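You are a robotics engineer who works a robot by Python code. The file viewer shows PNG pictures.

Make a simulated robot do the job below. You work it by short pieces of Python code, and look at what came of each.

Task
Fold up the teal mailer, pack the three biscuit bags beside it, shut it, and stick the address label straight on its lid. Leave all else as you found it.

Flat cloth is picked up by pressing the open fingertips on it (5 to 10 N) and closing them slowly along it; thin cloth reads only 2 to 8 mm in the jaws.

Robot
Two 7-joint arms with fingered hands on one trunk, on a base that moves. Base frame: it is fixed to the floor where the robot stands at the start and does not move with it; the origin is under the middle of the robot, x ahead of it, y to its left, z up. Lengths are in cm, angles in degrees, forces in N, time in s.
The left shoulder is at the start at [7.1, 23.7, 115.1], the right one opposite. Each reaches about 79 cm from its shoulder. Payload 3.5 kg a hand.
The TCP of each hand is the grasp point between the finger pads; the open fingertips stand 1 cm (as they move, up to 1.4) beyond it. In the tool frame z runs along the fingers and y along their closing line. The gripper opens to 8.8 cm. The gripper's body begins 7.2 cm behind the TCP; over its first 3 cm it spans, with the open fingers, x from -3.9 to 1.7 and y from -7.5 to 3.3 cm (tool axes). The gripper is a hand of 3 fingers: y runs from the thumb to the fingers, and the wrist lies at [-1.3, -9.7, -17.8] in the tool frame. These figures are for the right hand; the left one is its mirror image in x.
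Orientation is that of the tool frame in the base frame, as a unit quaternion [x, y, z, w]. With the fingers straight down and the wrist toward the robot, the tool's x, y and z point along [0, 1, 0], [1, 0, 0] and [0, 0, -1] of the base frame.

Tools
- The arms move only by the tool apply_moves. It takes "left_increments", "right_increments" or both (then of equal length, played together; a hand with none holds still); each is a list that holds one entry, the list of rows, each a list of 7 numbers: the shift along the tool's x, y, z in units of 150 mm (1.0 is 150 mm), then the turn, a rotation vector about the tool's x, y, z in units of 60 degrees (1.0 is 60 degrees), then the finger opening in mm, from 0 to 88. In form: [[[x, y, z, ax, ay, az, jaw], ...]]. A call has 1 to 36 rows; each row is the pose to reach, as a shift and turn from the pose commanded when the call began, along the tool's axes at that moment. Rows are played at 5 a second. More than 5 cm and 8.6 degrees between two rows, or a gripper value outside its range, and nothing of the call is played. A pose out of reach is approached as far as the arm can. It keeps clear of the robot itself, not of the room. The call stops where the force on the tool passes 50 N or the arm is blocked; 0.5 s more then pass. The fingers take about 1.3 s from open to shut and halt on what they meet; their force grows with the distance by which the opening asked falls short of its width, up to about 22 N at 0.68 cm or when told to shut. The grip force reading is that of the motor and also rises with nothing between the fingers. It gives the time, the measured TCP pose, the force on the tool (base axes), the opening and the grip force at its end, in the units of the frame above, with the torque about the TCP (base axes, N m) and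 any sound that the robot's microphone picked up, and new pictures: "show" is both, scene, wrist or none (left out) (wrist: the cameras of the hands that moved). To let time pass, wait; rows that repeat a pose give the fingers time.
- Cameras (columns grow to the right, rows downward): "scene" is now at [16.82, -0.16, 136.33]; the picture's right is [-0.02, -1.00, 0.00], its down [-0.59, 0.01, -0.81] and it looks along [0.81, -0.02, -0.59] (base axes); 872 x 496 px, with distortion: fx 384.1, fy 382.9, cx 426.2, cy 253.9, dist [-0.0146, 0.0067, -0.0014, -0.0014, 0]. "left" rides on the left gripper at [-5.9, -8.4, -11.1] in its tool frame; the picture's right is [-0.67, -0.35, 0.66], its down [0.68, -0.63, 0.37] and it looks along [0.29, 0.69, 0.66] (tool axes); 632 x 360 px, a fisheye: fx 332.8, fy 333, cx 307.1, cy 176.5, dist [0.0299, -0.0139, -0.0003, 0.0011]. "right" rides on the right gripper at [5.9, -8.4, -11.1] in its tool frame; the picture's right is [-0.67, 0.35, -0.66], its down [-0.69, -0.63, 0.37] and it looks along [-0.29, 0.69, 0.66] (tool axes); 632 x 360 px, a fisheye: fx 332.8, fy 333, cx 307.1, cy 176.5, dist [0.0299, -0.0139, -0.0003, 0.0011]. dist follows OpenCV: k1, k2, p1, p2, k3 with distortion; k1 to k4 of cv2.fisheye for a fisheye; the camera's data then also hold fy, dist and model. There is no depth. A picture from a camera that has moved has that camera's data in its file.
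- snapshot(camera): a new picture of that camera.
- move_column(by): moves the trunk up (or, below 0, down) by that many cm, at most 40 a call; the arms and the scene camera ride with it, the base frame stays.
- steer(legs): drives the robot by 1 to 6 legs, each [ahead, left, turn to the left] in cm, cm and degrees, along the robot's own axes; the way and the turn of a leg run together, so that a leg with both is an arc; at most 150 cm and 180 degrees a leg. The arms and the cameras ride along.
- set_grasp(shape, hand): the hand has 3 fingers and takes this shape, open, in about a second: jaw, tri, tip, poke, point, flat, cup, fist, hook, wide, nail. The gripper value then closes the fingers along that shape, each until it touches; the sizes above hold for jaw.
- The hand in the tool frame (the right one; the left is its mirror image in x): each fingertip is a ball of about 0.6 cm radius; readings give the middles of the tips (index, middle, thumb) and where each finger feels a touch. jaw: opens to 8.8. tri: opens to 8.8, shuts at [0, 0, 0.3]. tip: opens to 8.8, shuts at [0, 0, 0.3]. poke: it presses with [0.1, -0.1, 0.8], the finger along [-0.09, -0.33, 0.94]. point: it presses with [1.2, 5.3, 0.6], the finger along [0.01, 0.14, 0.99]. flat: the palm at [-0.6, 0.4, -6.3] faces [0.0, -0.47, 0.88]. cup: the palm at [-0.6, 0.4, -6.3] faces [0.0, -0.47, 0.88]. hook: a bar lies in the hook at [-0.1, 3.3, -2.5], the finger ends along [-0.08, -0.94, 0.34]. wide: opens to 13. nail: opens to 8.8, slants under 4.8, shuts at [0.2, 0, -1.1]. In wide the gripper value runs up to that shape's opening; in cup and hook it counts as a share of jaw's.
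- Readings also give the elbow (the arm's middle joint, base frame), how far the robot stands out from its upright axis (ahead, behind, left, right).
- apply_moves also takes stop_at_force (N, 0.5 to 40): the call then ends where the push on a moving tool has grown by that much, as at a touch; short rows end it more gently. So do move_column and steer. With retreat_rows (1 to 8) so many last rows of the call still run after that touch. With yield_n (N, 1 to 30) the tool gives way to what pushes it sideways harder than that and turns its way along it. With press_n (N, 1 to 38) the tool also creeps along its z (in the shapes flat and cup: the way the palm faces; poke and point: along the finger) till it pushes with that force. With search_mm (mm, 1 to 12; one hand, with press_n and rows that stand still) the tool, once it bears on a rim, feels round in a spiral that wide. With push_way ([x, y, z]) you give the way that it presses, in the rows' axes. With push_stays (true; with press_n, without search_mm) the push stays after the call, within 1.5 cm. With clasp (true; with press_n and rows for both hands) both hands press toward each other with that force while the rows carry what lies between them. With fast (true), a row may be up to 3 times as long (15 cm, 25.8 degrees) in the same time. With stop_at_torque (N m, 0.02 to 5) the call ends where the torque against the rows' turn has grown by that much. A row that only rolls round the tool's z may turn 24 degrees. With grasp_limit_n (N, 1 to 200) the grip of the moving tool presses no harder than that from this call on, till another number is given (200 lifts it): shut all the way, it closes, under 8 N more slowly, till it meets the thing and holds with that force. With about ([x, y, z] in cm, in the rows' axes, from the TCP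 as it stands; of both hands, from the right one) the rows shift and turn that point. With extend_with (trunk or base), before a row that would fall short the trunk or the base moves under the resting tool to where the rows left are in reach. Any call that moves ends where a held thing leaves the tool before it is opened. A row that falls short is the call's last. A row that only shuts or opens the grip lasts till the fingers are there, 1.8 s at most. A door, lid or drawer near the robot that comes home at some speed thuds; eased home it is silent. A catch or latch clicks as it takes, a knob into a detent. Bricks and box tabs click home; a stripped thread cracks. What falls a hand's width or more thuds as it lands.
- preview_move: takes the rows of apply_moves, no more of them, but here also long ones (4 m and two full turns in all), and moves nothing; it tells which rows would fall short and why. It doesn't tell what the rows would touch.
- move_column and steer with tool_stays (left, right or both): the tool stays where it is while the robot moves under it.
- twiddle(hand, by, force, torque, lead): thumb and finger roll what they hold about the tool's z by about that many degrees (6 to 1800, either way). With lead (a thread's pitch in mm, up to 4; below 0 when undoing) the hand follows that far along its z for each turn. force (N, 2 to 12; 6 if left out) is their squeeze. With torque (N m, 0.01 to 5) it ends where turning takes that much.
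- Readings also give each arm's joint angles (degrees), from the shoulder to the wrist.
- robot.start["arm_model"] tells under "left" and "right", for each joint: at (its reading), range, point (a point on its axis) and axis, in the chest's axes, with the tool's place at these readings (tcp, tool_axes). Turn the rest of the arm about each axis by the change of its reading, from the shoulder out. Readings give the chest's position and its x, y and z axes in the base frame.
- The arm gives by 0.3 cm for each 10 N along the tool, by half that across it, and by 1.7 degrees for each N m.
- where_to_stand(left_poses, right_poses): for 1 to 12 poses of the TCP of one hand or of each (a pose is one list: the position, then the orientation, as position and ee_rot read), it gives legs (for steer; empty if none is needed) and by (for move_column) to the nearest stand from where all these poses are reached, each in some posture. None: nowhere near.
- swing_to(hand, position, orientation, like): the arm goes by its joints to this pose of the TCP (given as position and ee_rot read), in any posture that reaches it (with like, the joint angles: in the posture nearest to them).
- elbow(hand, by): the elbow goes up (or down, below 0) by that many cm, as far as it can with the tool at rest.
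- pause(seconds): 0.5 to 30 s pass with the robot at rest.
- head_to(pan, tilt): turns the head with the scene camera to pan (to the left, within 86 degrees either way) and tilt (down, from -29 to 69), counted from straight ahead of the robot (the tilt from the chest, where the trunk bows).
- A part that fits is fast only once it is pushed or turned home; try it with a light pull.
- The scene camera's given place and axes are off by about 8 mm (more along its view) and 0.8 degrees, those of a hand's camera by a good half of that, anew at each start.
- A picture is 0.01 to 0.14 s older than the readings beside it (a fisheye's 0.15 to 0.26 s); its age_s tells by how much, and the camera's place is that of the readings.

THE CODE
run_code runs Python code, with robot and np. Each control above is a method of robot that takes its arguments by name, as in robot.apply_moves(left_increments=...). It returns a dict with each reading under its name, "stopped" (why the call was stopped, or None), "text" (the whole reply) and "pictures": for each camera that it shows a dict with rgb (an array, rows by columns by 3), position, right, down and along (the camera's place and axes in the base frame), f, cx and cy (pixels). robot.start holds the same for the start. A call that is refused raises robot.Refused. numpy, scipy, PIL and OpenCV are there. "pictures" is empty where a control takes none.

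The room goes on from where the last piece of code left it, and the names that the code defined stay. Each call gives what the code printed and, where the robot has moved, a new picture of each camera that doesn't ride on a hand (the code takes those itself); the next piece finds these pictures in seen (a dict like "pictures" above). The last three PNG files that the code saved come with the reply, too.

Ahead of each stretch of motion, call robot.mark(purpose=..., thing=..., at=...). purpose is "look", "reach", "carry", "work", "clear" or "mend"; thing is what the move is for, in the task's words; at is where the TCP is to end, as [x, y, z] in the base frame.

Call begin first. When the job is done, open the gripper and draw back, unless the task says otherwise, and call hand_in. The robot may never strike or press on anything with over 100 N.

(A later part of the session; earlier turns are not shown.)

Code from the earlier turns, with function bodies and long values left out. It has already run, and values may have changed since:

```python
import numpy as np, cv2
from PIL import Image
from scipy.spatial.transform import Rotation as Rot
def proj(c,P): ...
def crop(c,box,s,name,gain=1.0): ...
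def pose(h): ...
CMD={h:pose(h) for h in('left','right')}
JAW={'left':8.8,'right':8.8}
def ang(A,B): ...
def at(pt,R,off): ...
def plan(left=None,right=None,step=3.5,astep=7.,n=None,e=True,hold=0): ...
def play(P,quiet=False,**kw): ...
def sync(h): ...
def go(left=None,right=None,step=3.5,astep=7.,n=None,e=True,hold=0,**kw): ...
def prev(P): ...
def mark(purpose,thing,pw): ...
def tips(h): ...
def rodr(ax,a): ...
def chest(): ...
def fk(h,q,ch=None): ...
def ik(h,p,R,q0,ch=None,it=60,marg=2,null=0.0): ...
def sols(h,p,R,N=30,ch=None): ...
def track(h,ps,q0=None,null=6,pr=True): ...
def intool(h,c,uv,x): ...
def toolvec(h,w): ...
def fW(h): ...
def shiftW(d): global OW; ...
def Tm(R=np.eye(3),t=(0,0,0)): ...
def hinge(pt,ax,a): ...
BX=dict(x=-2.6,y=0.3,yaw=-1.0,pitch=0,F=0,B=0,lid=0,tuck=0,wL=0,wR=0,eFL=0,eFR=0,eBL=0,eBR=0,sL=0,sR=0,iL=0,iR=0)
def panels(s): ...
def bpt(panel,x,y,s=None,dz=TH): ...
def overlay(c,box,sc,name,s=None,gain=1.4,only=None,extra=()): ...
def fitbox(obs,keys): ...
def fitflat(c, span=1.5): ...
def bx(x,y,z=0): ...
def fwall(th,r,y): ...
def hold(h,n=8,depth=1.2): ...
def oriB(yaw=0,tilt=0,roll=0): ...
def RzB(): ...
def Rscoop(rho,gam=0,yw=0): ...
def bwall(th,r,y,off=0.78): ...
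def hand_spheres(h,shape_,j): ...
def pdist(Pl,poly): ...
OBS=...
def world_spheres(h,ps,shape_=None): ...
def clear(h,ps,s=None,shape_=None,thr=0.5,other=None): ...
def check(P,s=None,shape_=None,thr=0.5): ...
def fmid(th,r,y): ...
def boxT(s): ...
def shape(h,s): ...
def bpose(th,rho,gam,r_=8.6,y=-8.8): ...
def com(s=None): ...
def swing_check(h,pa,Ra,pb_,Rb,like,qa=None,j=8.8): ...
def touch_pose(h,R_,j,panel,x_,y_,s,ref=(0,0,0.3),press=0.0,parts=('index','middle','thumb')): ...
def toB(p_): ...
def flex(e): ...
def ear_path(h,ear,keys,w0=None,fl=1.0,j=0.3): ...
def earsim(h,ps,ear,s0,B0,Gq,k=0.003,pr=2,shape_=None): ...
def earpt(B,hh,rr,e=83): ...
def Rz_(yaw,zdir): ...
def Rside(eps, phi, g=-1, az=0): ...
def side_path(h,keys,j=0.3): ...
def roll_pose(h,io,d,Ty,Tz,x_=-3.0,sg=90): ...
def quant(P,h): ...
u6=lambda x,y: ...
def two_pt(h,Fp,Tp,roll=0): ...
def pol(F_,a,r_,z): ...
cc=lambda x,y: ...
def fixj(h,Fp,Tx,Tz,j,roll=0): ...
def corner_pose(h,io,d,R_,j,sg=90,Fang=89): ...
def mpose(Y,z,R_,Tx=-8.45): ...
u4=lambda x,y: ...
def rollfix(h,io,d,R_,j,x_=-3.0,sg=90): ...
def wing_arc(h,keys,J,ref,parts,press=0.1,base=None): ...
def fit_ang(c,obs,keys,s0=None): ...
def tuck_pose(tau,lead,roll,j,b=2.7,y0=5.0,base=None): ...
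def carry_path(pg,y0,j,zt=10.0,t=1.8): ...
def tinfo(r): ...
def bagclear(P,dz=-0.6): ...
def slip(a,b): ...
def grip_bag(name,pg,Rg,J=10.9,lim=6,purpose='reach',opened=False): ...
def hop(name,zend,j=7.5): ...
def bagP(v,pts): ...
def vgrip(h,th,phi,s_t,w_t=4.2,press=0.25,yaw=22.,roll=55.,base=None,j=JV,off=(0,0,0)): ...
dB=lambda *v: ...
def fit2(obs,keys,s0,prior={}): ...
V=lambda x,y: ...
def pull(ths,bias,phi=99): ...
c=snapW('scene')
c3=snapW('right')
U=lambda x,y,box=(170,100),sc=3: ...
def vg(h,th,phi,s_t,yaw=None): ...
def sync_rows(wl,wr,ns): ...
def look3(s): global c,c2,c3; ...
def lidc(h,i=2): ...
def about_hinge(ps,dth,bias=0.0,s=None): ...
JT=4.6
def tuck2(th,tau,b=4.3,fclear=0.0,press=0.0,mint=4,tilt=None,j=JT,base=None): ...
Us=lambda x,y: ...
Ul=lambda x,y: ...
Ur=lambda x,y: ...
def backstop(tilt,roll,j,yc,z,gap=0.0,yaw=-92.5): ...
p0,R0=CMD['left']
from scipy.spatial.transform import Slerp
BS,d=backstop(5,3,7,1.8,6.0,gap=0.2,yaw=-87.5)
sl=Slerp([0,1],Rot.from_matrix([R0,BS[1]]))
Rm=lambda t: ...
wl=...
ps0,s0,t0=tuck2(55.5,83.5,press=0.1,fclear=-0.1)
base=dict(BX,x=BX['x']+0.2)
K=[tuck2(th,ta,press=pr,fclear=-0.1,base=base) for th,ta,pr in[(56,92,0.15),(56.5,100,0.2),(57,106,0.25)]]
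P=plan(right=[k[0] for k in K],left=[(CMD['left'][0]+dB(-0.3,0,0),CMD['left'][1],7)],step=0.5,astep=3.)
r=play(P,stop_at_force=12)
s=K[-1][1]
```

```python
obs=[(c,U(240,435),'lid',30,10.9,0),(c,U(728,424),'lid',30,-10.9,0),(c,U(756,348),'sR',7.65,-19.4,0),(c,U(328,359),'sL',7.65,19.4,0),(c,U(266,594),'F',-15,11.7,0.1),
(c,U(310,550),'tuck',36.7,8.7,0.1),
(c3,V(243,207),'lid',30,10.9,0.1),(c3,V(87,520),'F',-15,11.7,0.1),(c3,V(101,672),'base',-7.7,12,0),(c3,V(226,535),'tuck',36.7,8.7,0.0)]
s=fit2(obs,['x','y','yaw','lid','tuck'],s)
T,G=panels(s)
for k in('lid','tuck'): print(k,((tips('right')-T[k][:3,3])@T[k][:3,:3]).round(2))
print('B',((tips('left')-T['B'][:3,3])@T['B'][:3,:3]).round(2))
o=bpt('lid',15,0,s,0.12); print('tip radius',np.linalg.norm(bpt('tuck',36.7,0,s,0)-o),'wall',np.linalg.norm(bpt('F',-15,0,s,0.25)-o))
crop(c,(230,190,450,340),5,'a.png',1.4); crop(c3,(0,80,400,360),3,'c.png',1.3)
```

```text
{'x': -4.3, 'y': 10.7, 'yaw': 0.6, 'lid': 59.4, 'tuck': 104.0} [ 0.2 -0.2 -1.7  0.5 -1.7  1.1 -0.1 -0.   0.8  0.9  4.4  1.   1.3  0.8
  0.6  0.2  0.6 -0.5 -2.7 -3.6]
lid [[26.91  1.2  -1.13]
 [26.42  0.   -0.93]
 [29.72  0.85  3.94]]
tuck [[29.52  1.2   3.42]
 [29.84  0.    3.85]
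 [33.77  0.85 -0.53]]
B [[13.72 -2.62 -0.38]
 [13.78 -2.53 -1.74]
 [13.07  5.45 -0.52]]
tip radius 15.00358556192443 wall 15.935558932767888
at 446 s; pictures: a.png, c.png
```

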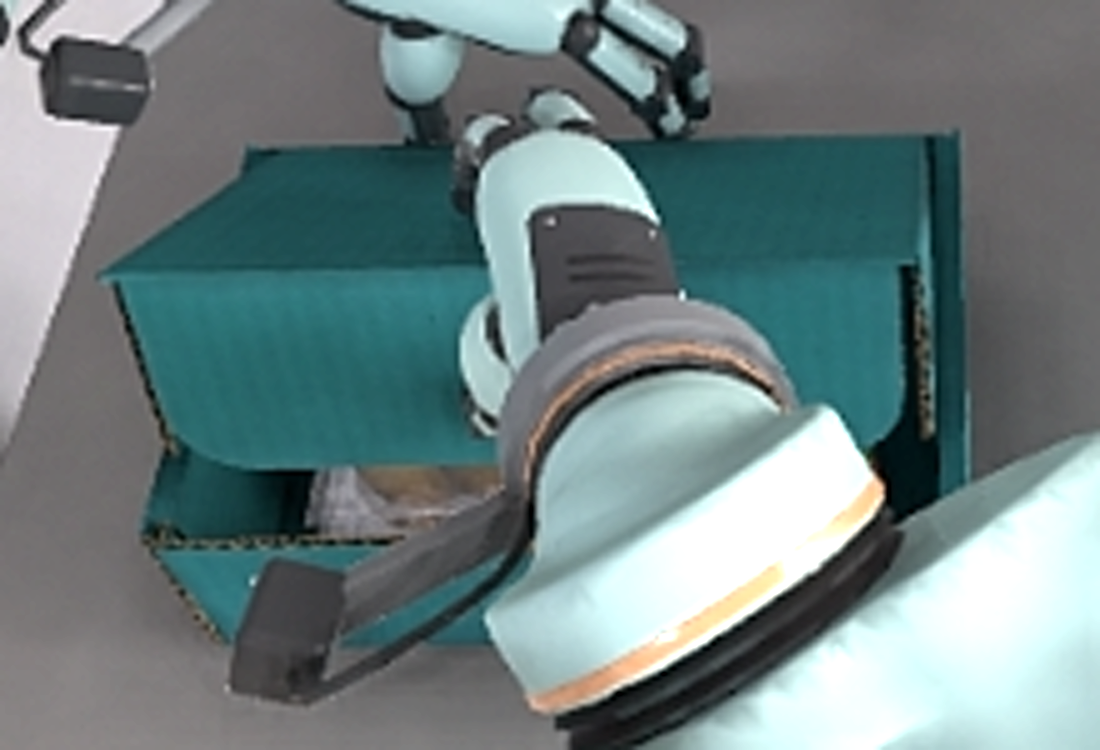

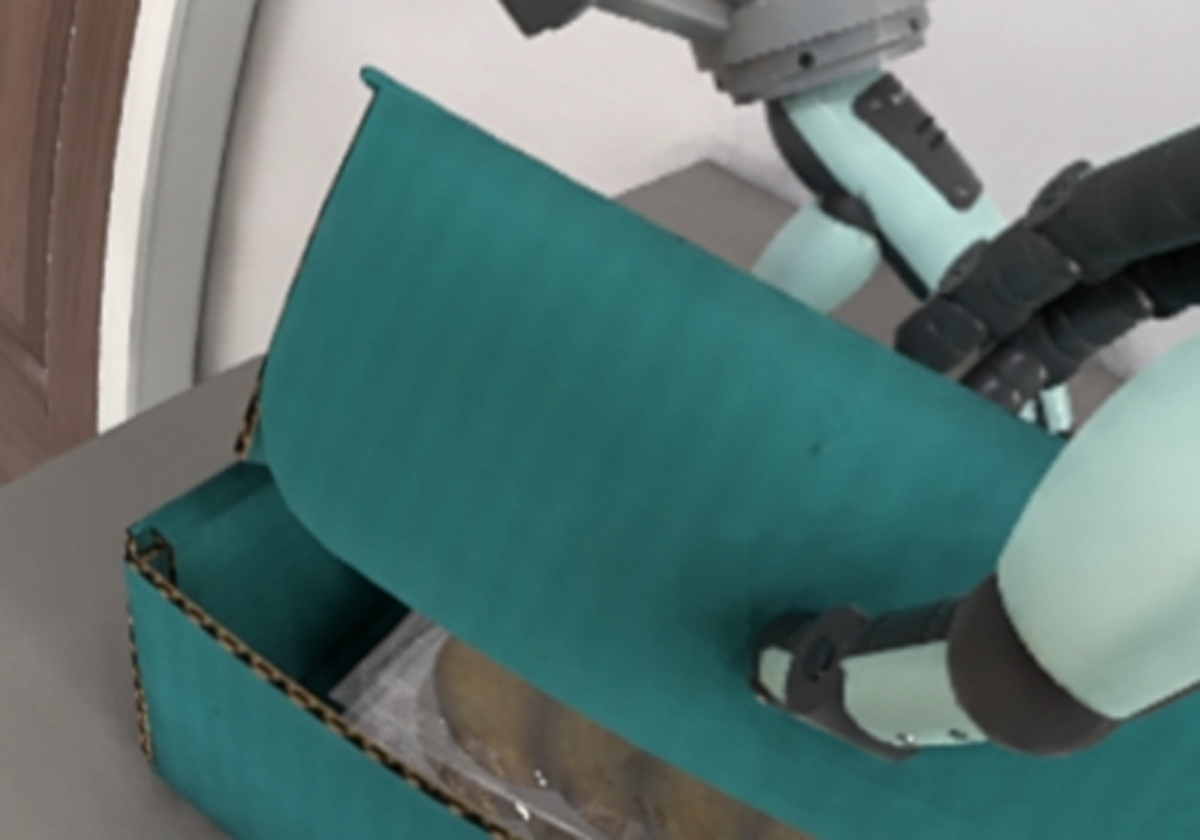

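```python
BX.update(s); BX['x']=-4.45; BX['lid']=59.0
ps=(*CMD['right'],JAW['right'])
P={'right':[about_hinge(ps,12.5*t,0.15*min(1,2*t)) for t in (0.1,0.25,0.43,0.61,0.78,0.92,1.0)]}
s=dict(BX,lid=71.5,tuck=105)
print(clear('right',P['right'][-1],s,thr=1.0))
r=prev(P); assert 'every row is in reach' in r['text']
mark('work','tuck flap into the mailer',P['right'][-1][0])
r=play(P,stop_at_force=6)
print(tips('right').round(2),tips('left').round(2)); tinfo(r)
look3(s)
```

```text
{('index', 'lid'): 0.5, ('middle', 'lid'): 0.2, ('thumb', 'tuck'): -0.2}
every row is in reach
right fingertips at the last pose, as now bent (base frame): [[89.3, 57.5, 90.7], [89.3, 56.1, 90.2], [85.1, 58.5, 86.8]]
t 447.6 stopped: None
  right W [-9.33 11.42 11.03] err [-0.   -0.13  0.04] 0.5 F [-3.5  1.1  1.9] T [ 0.02  0.11 -0.01] open 4.56 grip 0.0 q [63, 15, -81, 101, 1, -91, 136]
   left_touch : [[-1.1, 3.99, -1.06], None, [-0.63, -4.01, -1.82]]
   right_touch : [None, [-0.98, 2.42, 0.6], [-0.28, -2.65, 0.58]]
   right joints allow a turn about the tool's z of : [60.0, -110.0]
   stops so far : 1, the hardest at 51 N
[[ -7.04  12.02  12.74]
 [ -6.65  10.82  12.37]
 [-11.57  11.41   8.9 ]] [[ 4.11  8.34  5.98]
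 [ 5.58  8.49  6.18]
 [ 4.18 16.33  5.36]]
 tool tips [[0.45, 2.86, 0.36], [-0.86, 2.92, 0.33], [-0.07, -3.08, 0.21]] z [12.74 12.37  8.9 ]
at 448 s; pictures: scene, a.png, b.png, c.png
```

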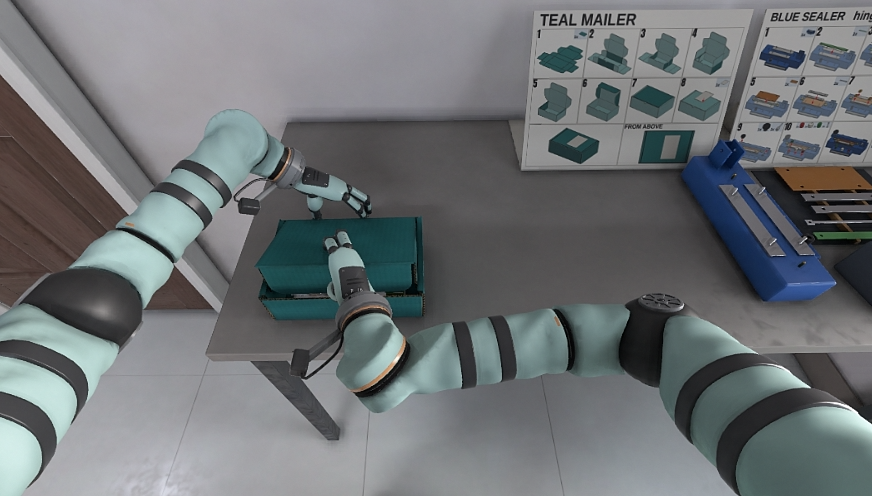

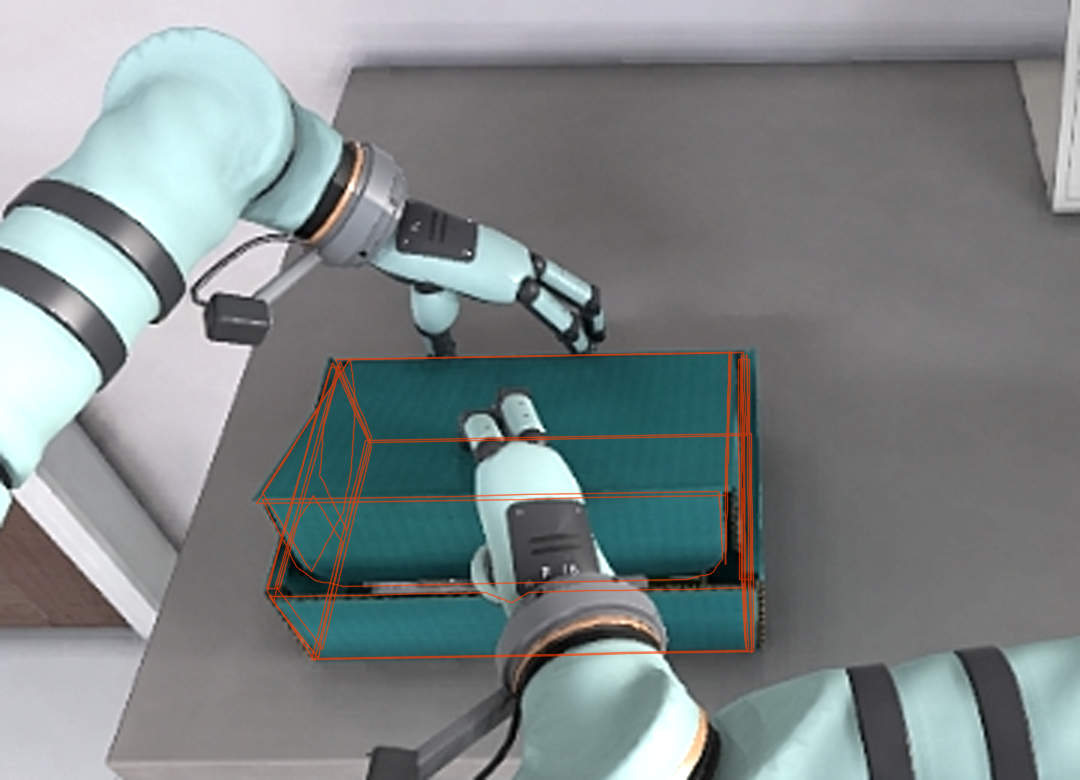

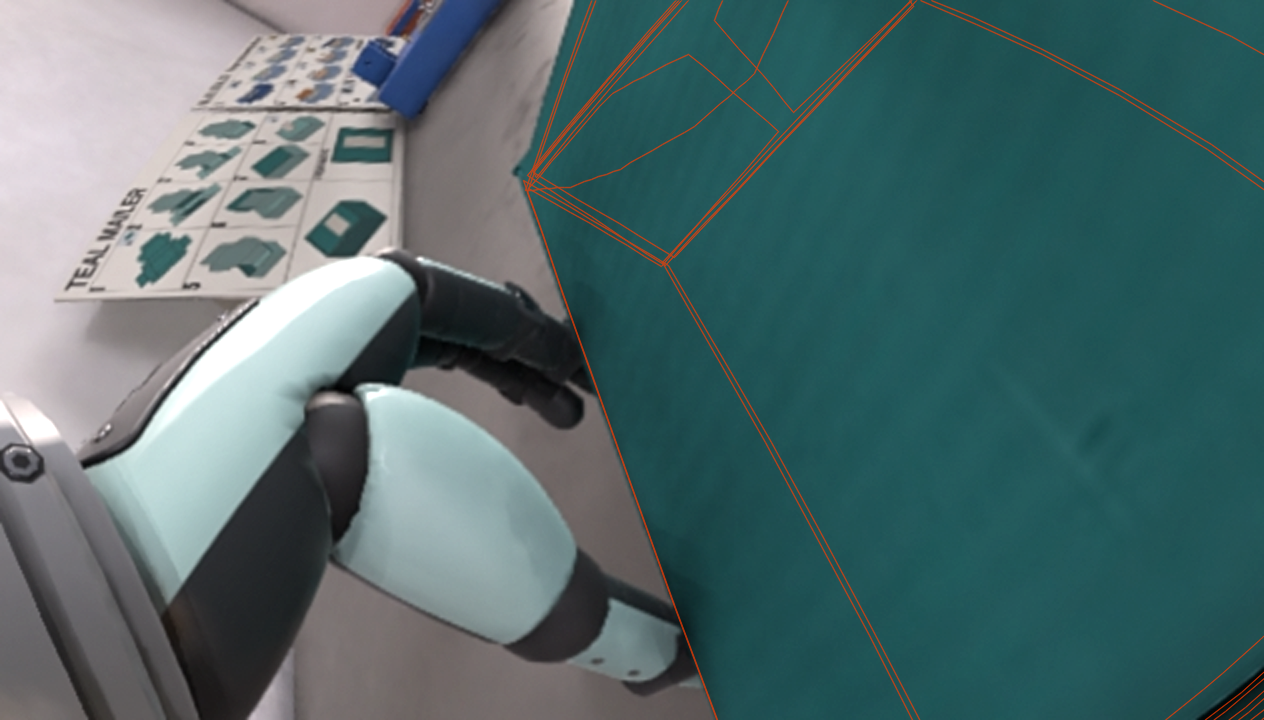

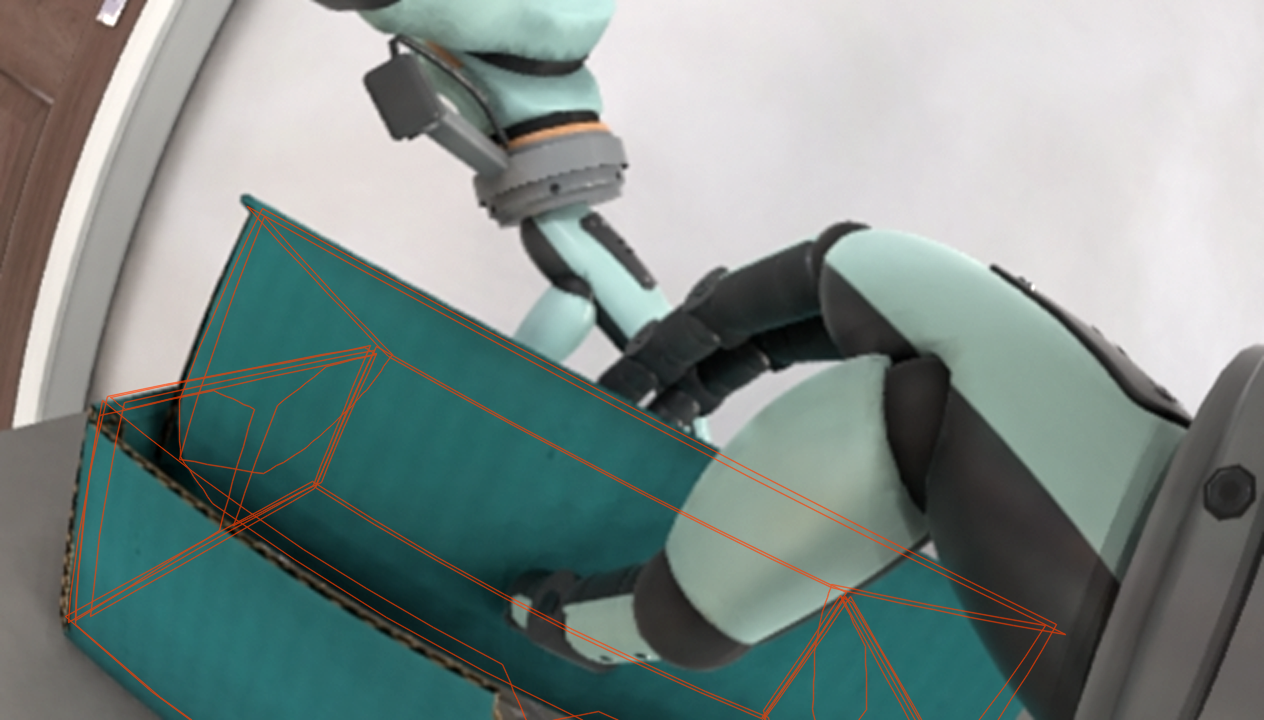

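```python
BX.update(s)
T,G=panels(BX); mt=(tips('right')[1]-T['lid'][:3,3])@T['lid'][:3,:3]; print(mt.round(2))
off=(tips('right')[1]-CMD['right'][0])@CMD['right'][1]; print(off.round(2))
def lidpress(th,tilt,roll,extra=0.0):
    s_=dict(BX,lid=th,tuck=np.interp(th,[71.5,75,92.4],[105,97,88])); R_=oriB(0,tilt,roll)
    return (at(bpt('lid',mt[0],mt[1],s_,mt[2]+extra),R_,off),R_,JT),s_
K=[lidpress(*a) for a in[(73,31,25,0.05),(76.5,20,23,0.1),(82,10,20,0.15),(87,4,18,0.2),(92.4,0,17,0.3)]]
for k in K: print(k[0][0].round(2),clear('right',k[0],k[1],thr=0.9))
P=plan(right=[k[0] for k in K],step=0.8,astep=5.)
print(len(P['right'])); r=prev(P); track('right',P['right'])
```

```text
[26.24  0.11 -0.83]
[-0.98  2.94  0.24]
[-9.64 11.57 11.09] {('index', 'lid'): 0.5, ('middle', 'lid'): 0.1, ('thumb', 'tuck'): 0.2}
[-10.04  11.59  10.94] {('index', 'lid'): 0.6, ('middle', 'lid'): 0.1, ('thumb', 'tuck'): 0.7}
[-10.4   11.62  10.34] {('index', 'lid'): 0.6, ('middle', 'lid'): 0.0}
[-10.58  11.63   9.61] {('index', 'lid'): 0.5, ('middle', 'lid'): -0.0}
[-10.68  11.64   8.65] {('thumb', 'F'): 0.7, ('index', 'lid'): 0.4, ('middle', 'lid'): -0.1}
10
every row is in reach
right fingertips at the last pose, as now bent (base frame): [[88.7, 57.8, 86.4], [88.3, 56.5, 86.0], [82.9, 59.1, 86.3]]
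right maxerr 0.0 qend [  61.    7.  -58.   92.   48. -101.  116.] min [  60.    7.  -79.   92.    3. -101.  116.] max [ 62.  15. -58. 102.  48. -89. 134.] elbow [-26. -22.  19.]
at 448 s; pictures: scene
```

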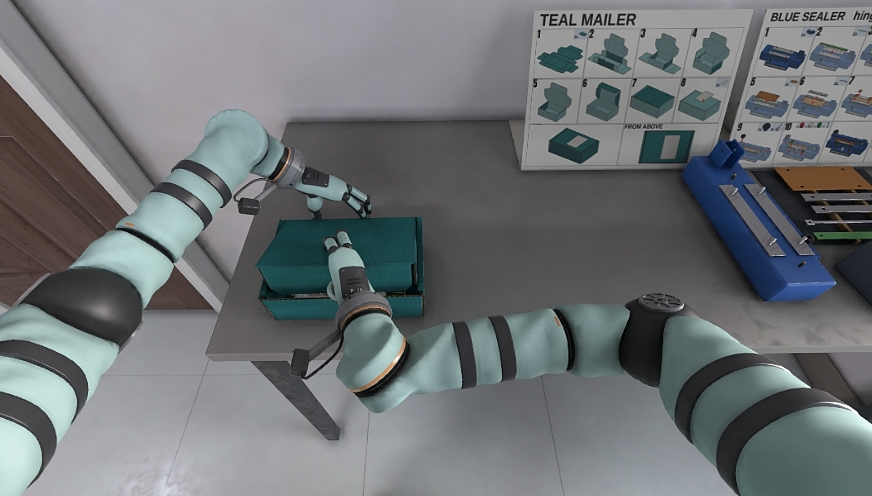

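```python
mark('work','shut the lid of the mailer',P['right'][-1][0])
r=play(P,stop_at_force=12)
print(tips('right').round(2),tips('left').round(2)); tinfo(r)
s=K[-1][1]
look3(s)
```

```text
t 449.9 stopped: stopped in row 9 (left hand): the held thing left the tool; the commanded pose is now the measured one
  right W [-10.27  11.39  10.  ] err [ 0.4  -0.25  1.35] 7.6 F [-0.3  0.1  0.2] T [ 0.03 -0.01  0.  ] open 4.48 grip 0.1 q [65, 12, -66, 99, 44, -99, 124]
   right joints allow a turn about the tool's z of : [50.0, -170.0]
   stops so far : 1, the hardest at 51 N
   stopped in row 9 (left hand) : the held thing left the tool; the commanded pose is now the measured one
[[ -7.42  11.95  10.17]
 [ -7.48  10.52   9.74]
 [-13.24  11.48   9.42]] [[ 4.    8.43  6.16]
 [ 5.51  8.39  6.26]
 [ 4.01 16.59  5.55]]
 tool tips [[0.45, 2.86, 0.36], [-1.04, 2.73, 0.3], [0.05, -3.02, 0.22]] z [10.17  9.74  9.42]
at 450 s; pictures: scene, a.png, b.png, c.png
```

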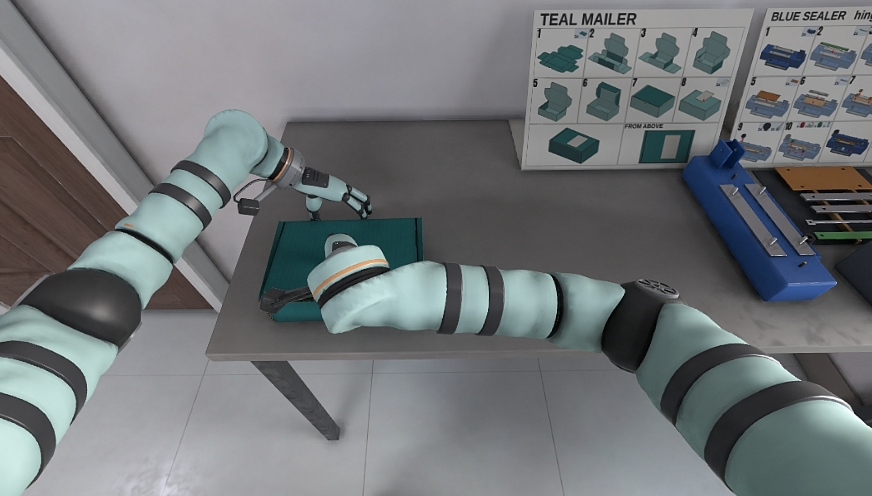

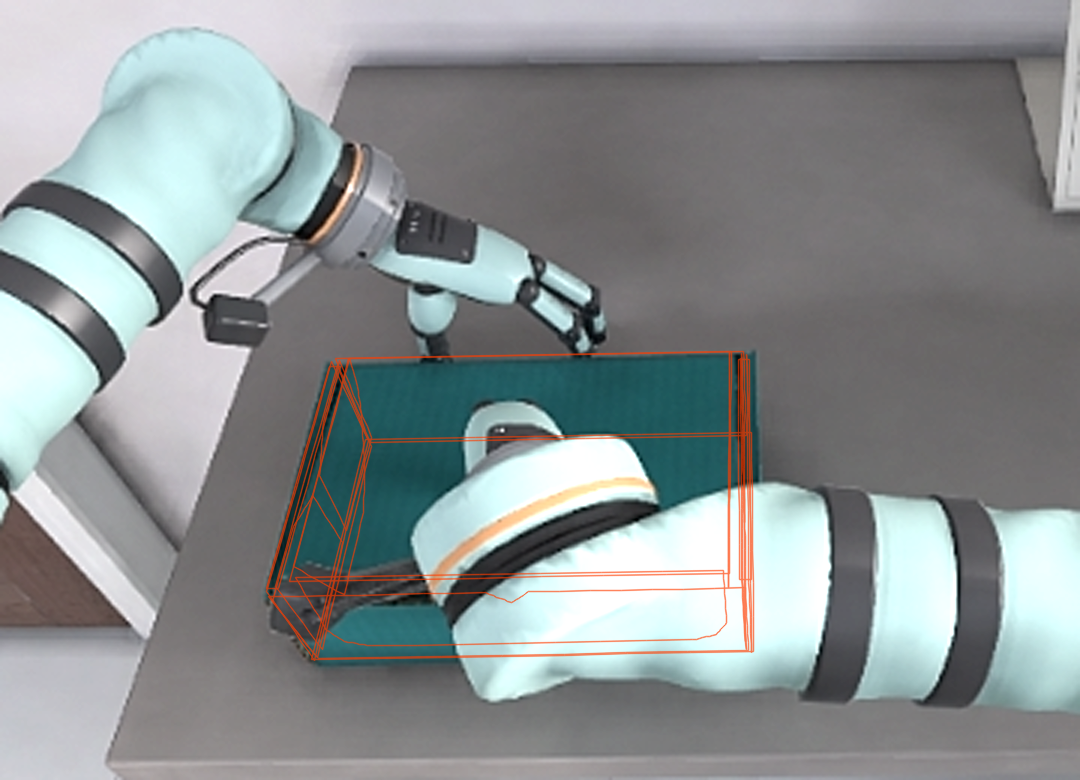

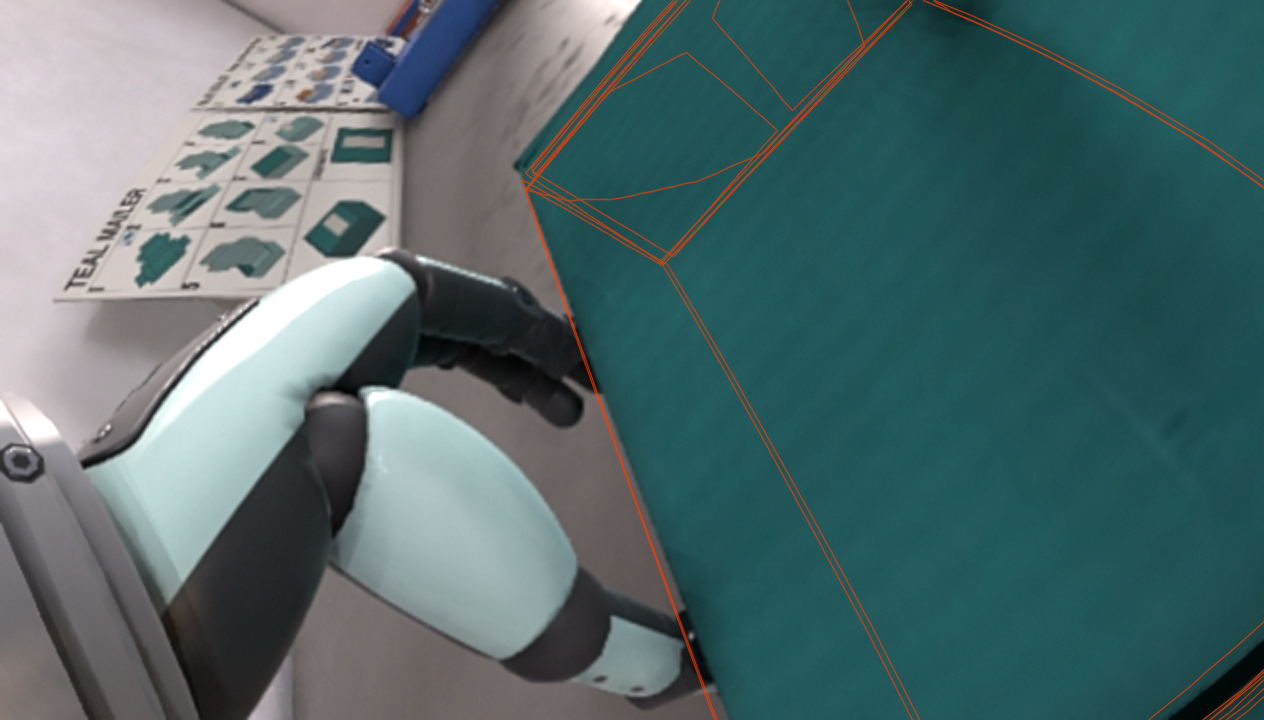

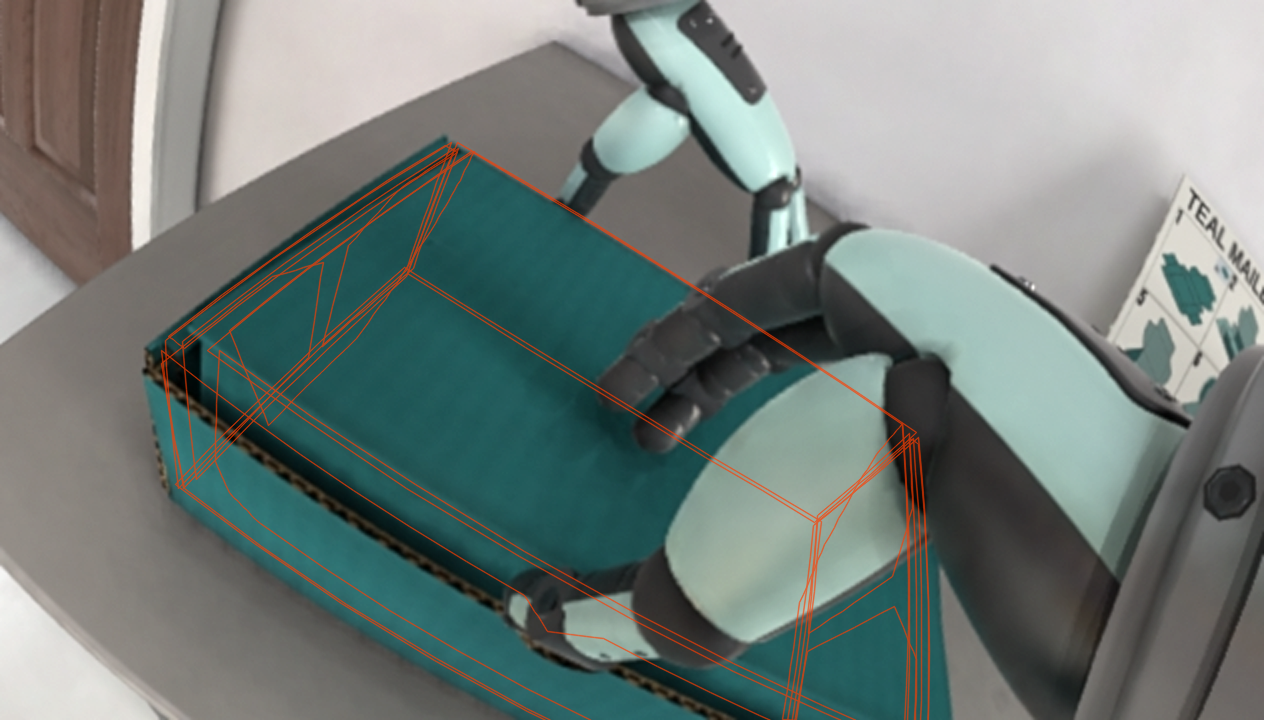

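```python
crop(c3,(50,50,330,330),4,'c.png',1.5); crop(c,(240,200,440,335),5,'a.png',1.5)
obs=[(c,U(756,351),'sR',7.65,-19.4,0),(c,U(327,364),'sL',7.65,19.4,0),
(c3,V(188,328),'lid',30,10.9,0.0),(c3,V(147,368),'F',-15,11.7,0.1),(c3,V(168,494),'base',-7.7,12,0),(c3,V(445,136),'sL',7.65,19.4,0)]
s=fit2(obs,['x','y','yaw','lid'],s)
print(CMD['right'][0],pose('right')[0],CMD['left'][0],pose('left')[0],JAW)
```

```text
{'x': -4.7, 'y': 10.7, 'yaw': 0.9, 'lid': 89.2} [-1.5  1.7 -0.3  0.5  2.1  0.2  0.3 -0.6  0.3  0.5 -0.3  0.6]
[-10.27321516  11.38942775  10.        ] [-10.27321516  11.38942775  10.        ] [ 4.13522478 12.49069876  6.        ] [ 4.25546047 12.46254684  6.12      ] {'left': 7.0, 'right': 4.6}
at 450 s; pictures: c.png, a.png
```

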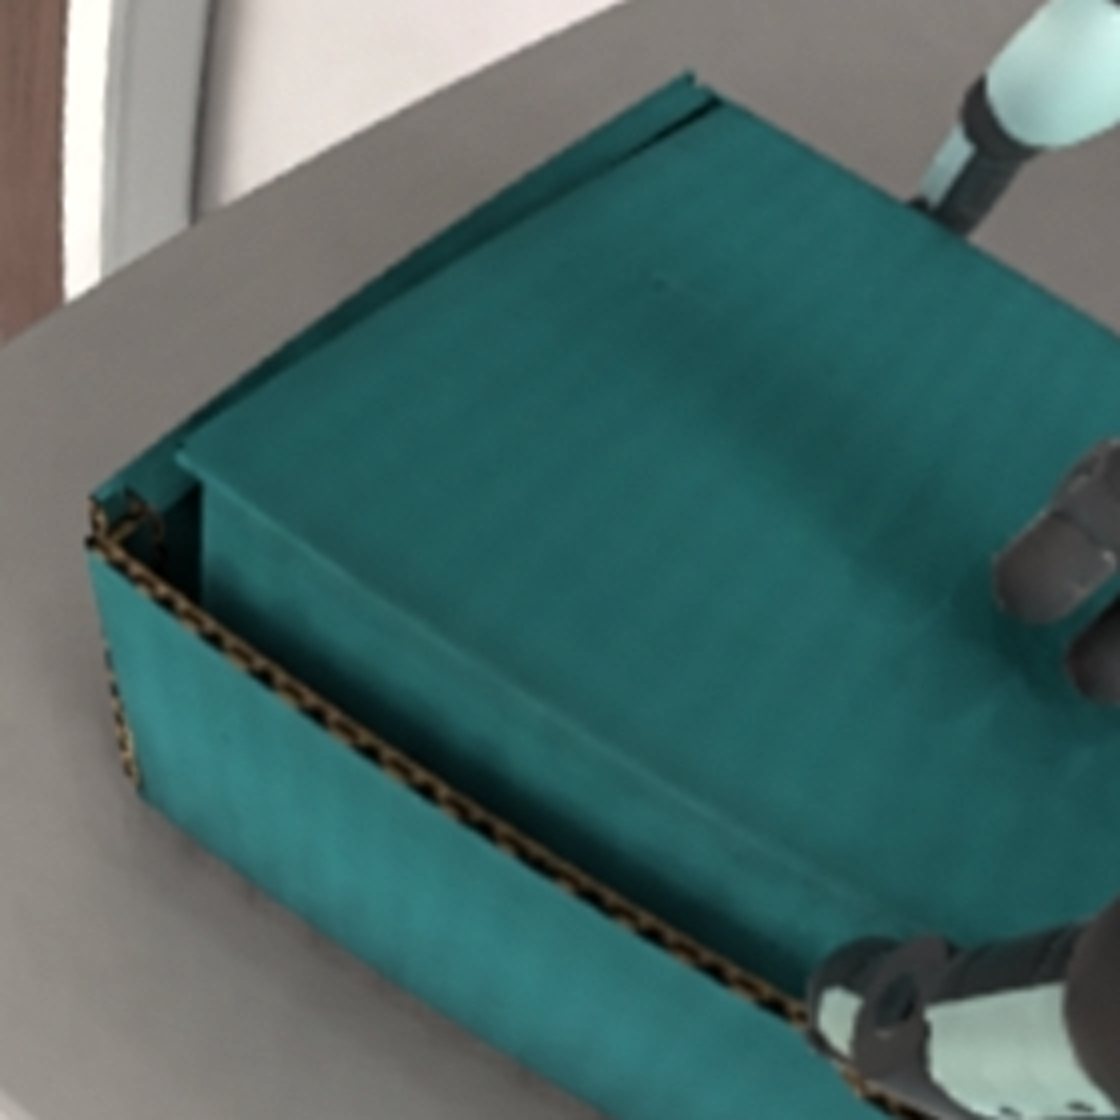

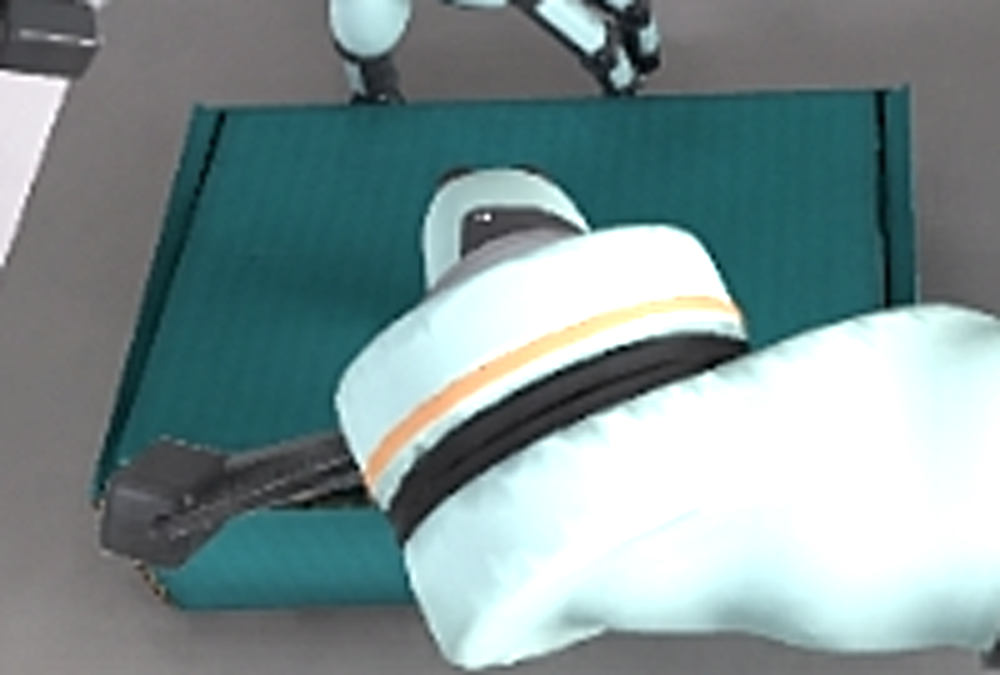

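```python
BX.update(s)
R_=oriB(0,2,18)
e1=(at(bx(-4.2,0.2,8.2),R_,off),R_,JT); e2=(at(bx(-4.25,0.2,7.2),R_,off),R_,JT)
print(clear('right',e2,dict(BX,lid=96,tuck=86),thr=0.9))
P=plan(right=[e1,e2],step=0.4,astep=3.,e=False); print(len(P['right']))
mark('work','press the lid of the mailer home',e2[0])
r=play(P,stop_at_force=8)
print(tips('right').round(2)); tinfo(r)
s=dict(BX,lid=92.4,tuck=88)
look3(s); crop(c3,(50,50,330,330),4,'b.png',1.5)
```

```text
{('index', 'lid'): 0.2, ('middle', 'lid'): -0.3}
8
t 452.1 stopped: stopped in row 8 (right hand): the force on the tool changed by as much as was asked; the commanded pose now lies on the row's line, as far along as the tool got
  right W [-11.91  11.54   8.5 ] err [ 0.05 -0.07  0.87] 0.3 F [ 0.9 -0.8  1.6] T [-0.02 -0.05 -0.03] open 4.5 grip 0.0 q [64, 11, -65, 98, 48, -101, 123]
   right_touch : [None, [-1.3, 2.75, 0.9], None]
   right joints allow a turn about the tool's z of : [50.0, -70.0]
   stops so far : 1, the hardest at 51 N
   stopped in row 8 (right hand) : the force on the tool changed by as much as was asked; the commanded pose now lies on the row's line, as far along as the tool got
[[ -9.06  12.13   8.41]
 [ -9.15  10.85   7.97]
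 [-14.92  11.61   8.19]]
 tool tips [[0.45, 2.86, 0.36], [-0.9, 2.73, 0.38], [0.05, -3.02, 0.22]] z [8.41 7.97 8.19]
at 452 s; pictures: scene, a.png, c.png, b.png
```

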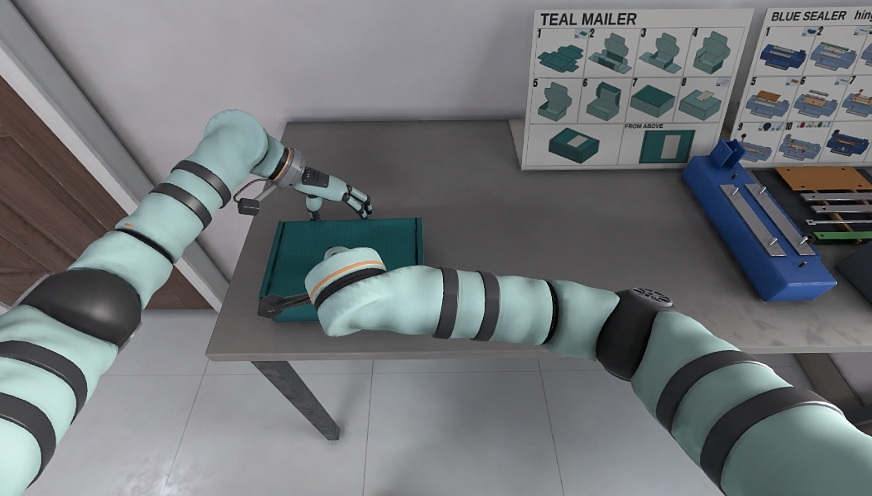

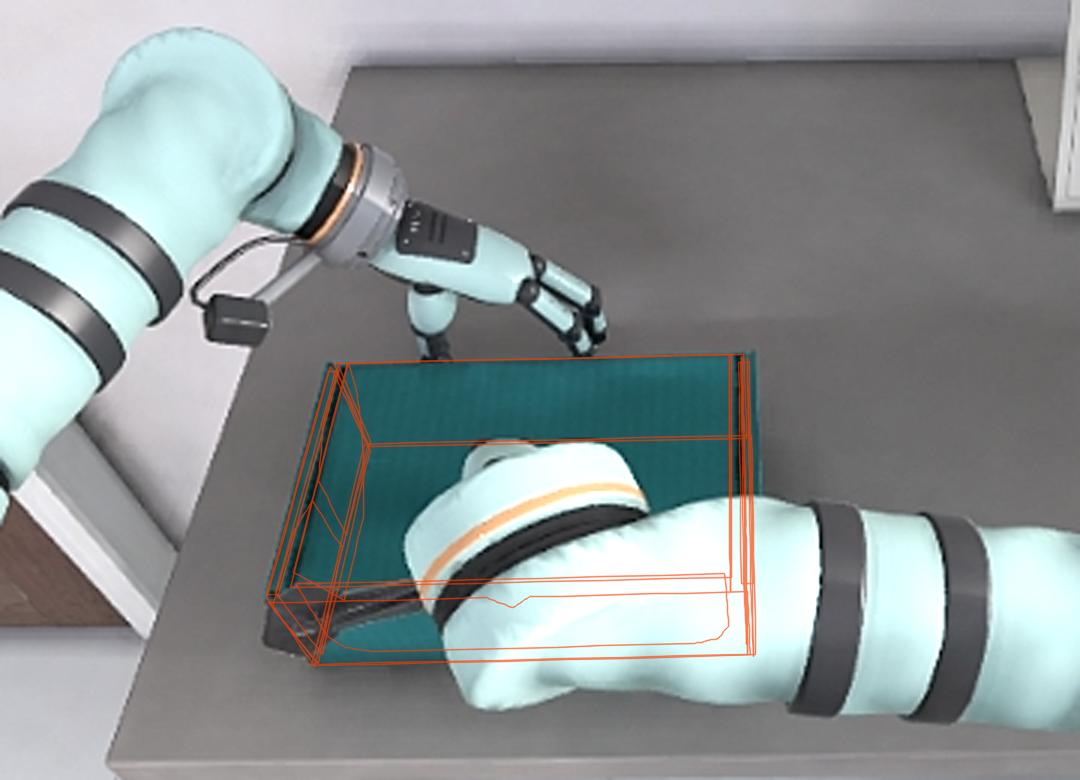

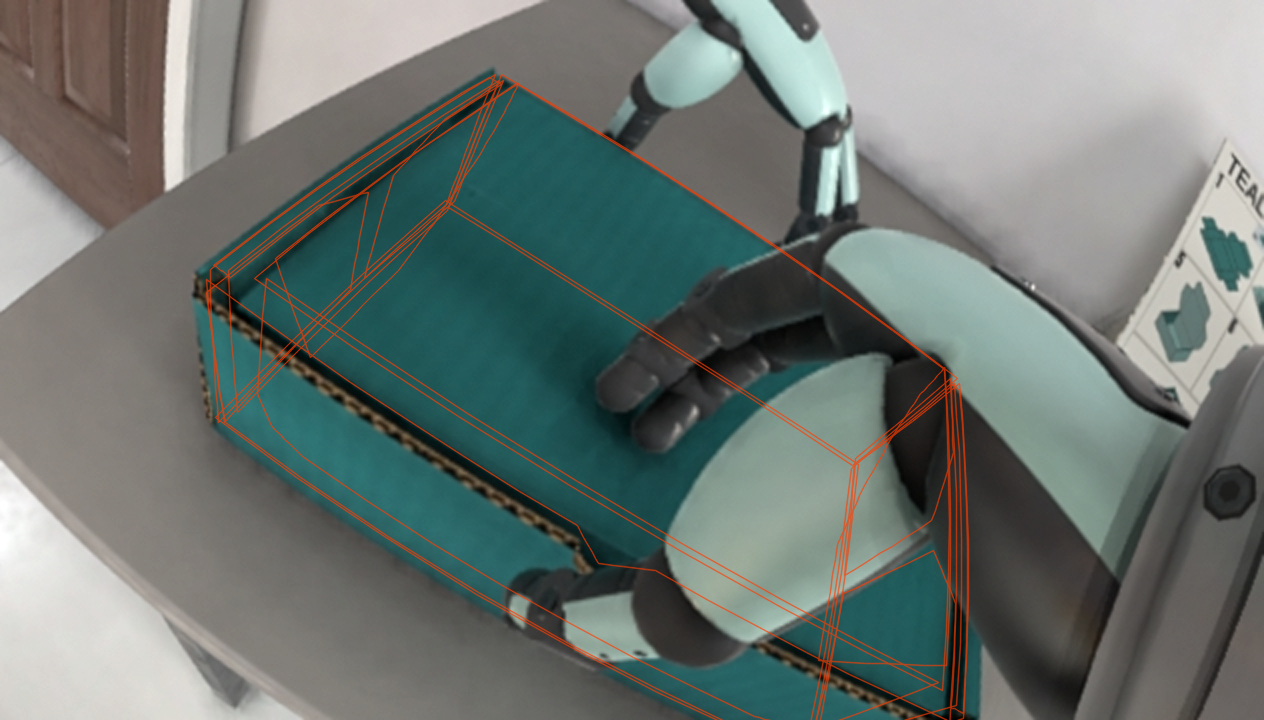

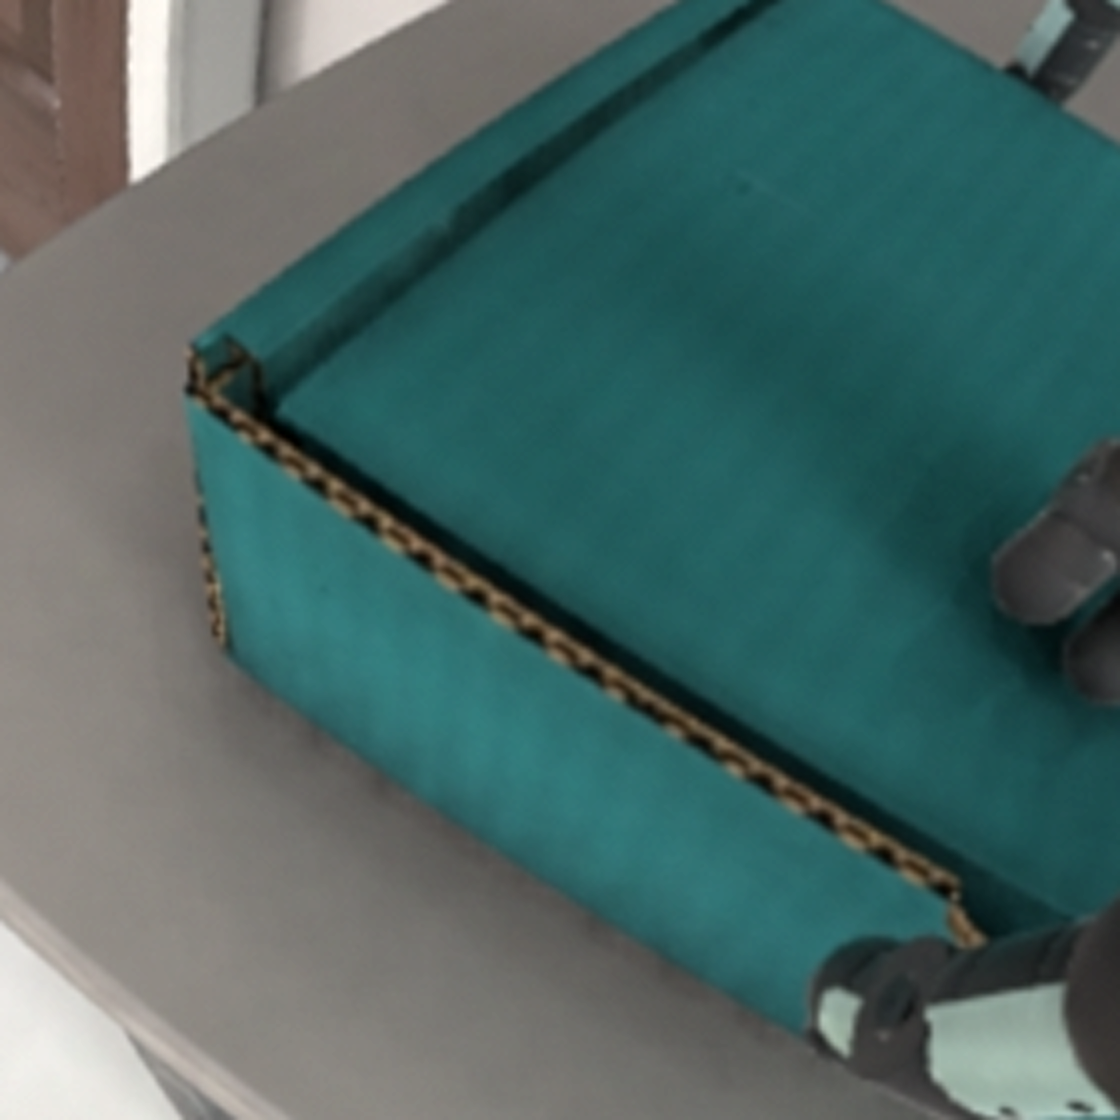

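```python
cands=[k for k,v in globals().items() if isinstance(v,dict) and 'rgb' in v and 'position' in v]
for k in cands:
    v=globals()[k]
    try:
        uv=np.ravel(proj(v,np.array([-12,-84,7.])))
        print(k,v['rgb'].shape,np.round(v['position'],1),uv.round())
    except Exception as e: print(k,e)
Image.fromarray(robot.start['pictures']['scene']['rgb']).save('a.png')
crop(c,(520,0,760,180),5,'b.png',1.0)
print(OBS)
```

```text
v (360, 632, 3) [-15.7  -8.5  11.9] [ 61. 991.]
L0 (360, 632, 3) [ 41.2  23.8 118.9] [830. 179.]
c (496, 872, 3) [-41.7  -2.3  56.2] [970. 288.]
S1 (496, 872, 3) [ 58.4  53.4 133.7] [1106.  660.]
SW (496, 872, 3) [-42.2  -2.3  56.5] [966. 288.]
LW (360, 632, 3) [-28.1  32.4   8.8] [320.  92.]
RWc (360, 632, 3) [-22.6  -6.    9.8] [324. 940.]
cl (360, 632, 3) [-12.7  33.6  14.9] [327. 103.]
cr (360, 632, 3) [-15.5  -8.5  11.9] [ 56. 986.]
c2 (360, 632, 3) [-2.9 20.7 16.3] [258. -68.]
c3 (360, 632, 3) [-20.8  13.8  20.3] [685. 441.]
S1W (496, 872, 3) [-34.6  -2.4  56.1] [1017.  330.]
{'table': ((-18.2, -150, -3), (43, 31.7, 0)), 'card': ((23.5, -65, 0), (40, -23, 30)), 'sealer': ((-10.5, -76, 0), (24, -58.5, 7.5))}
at 452 s; pictures: a.png, b.png
```

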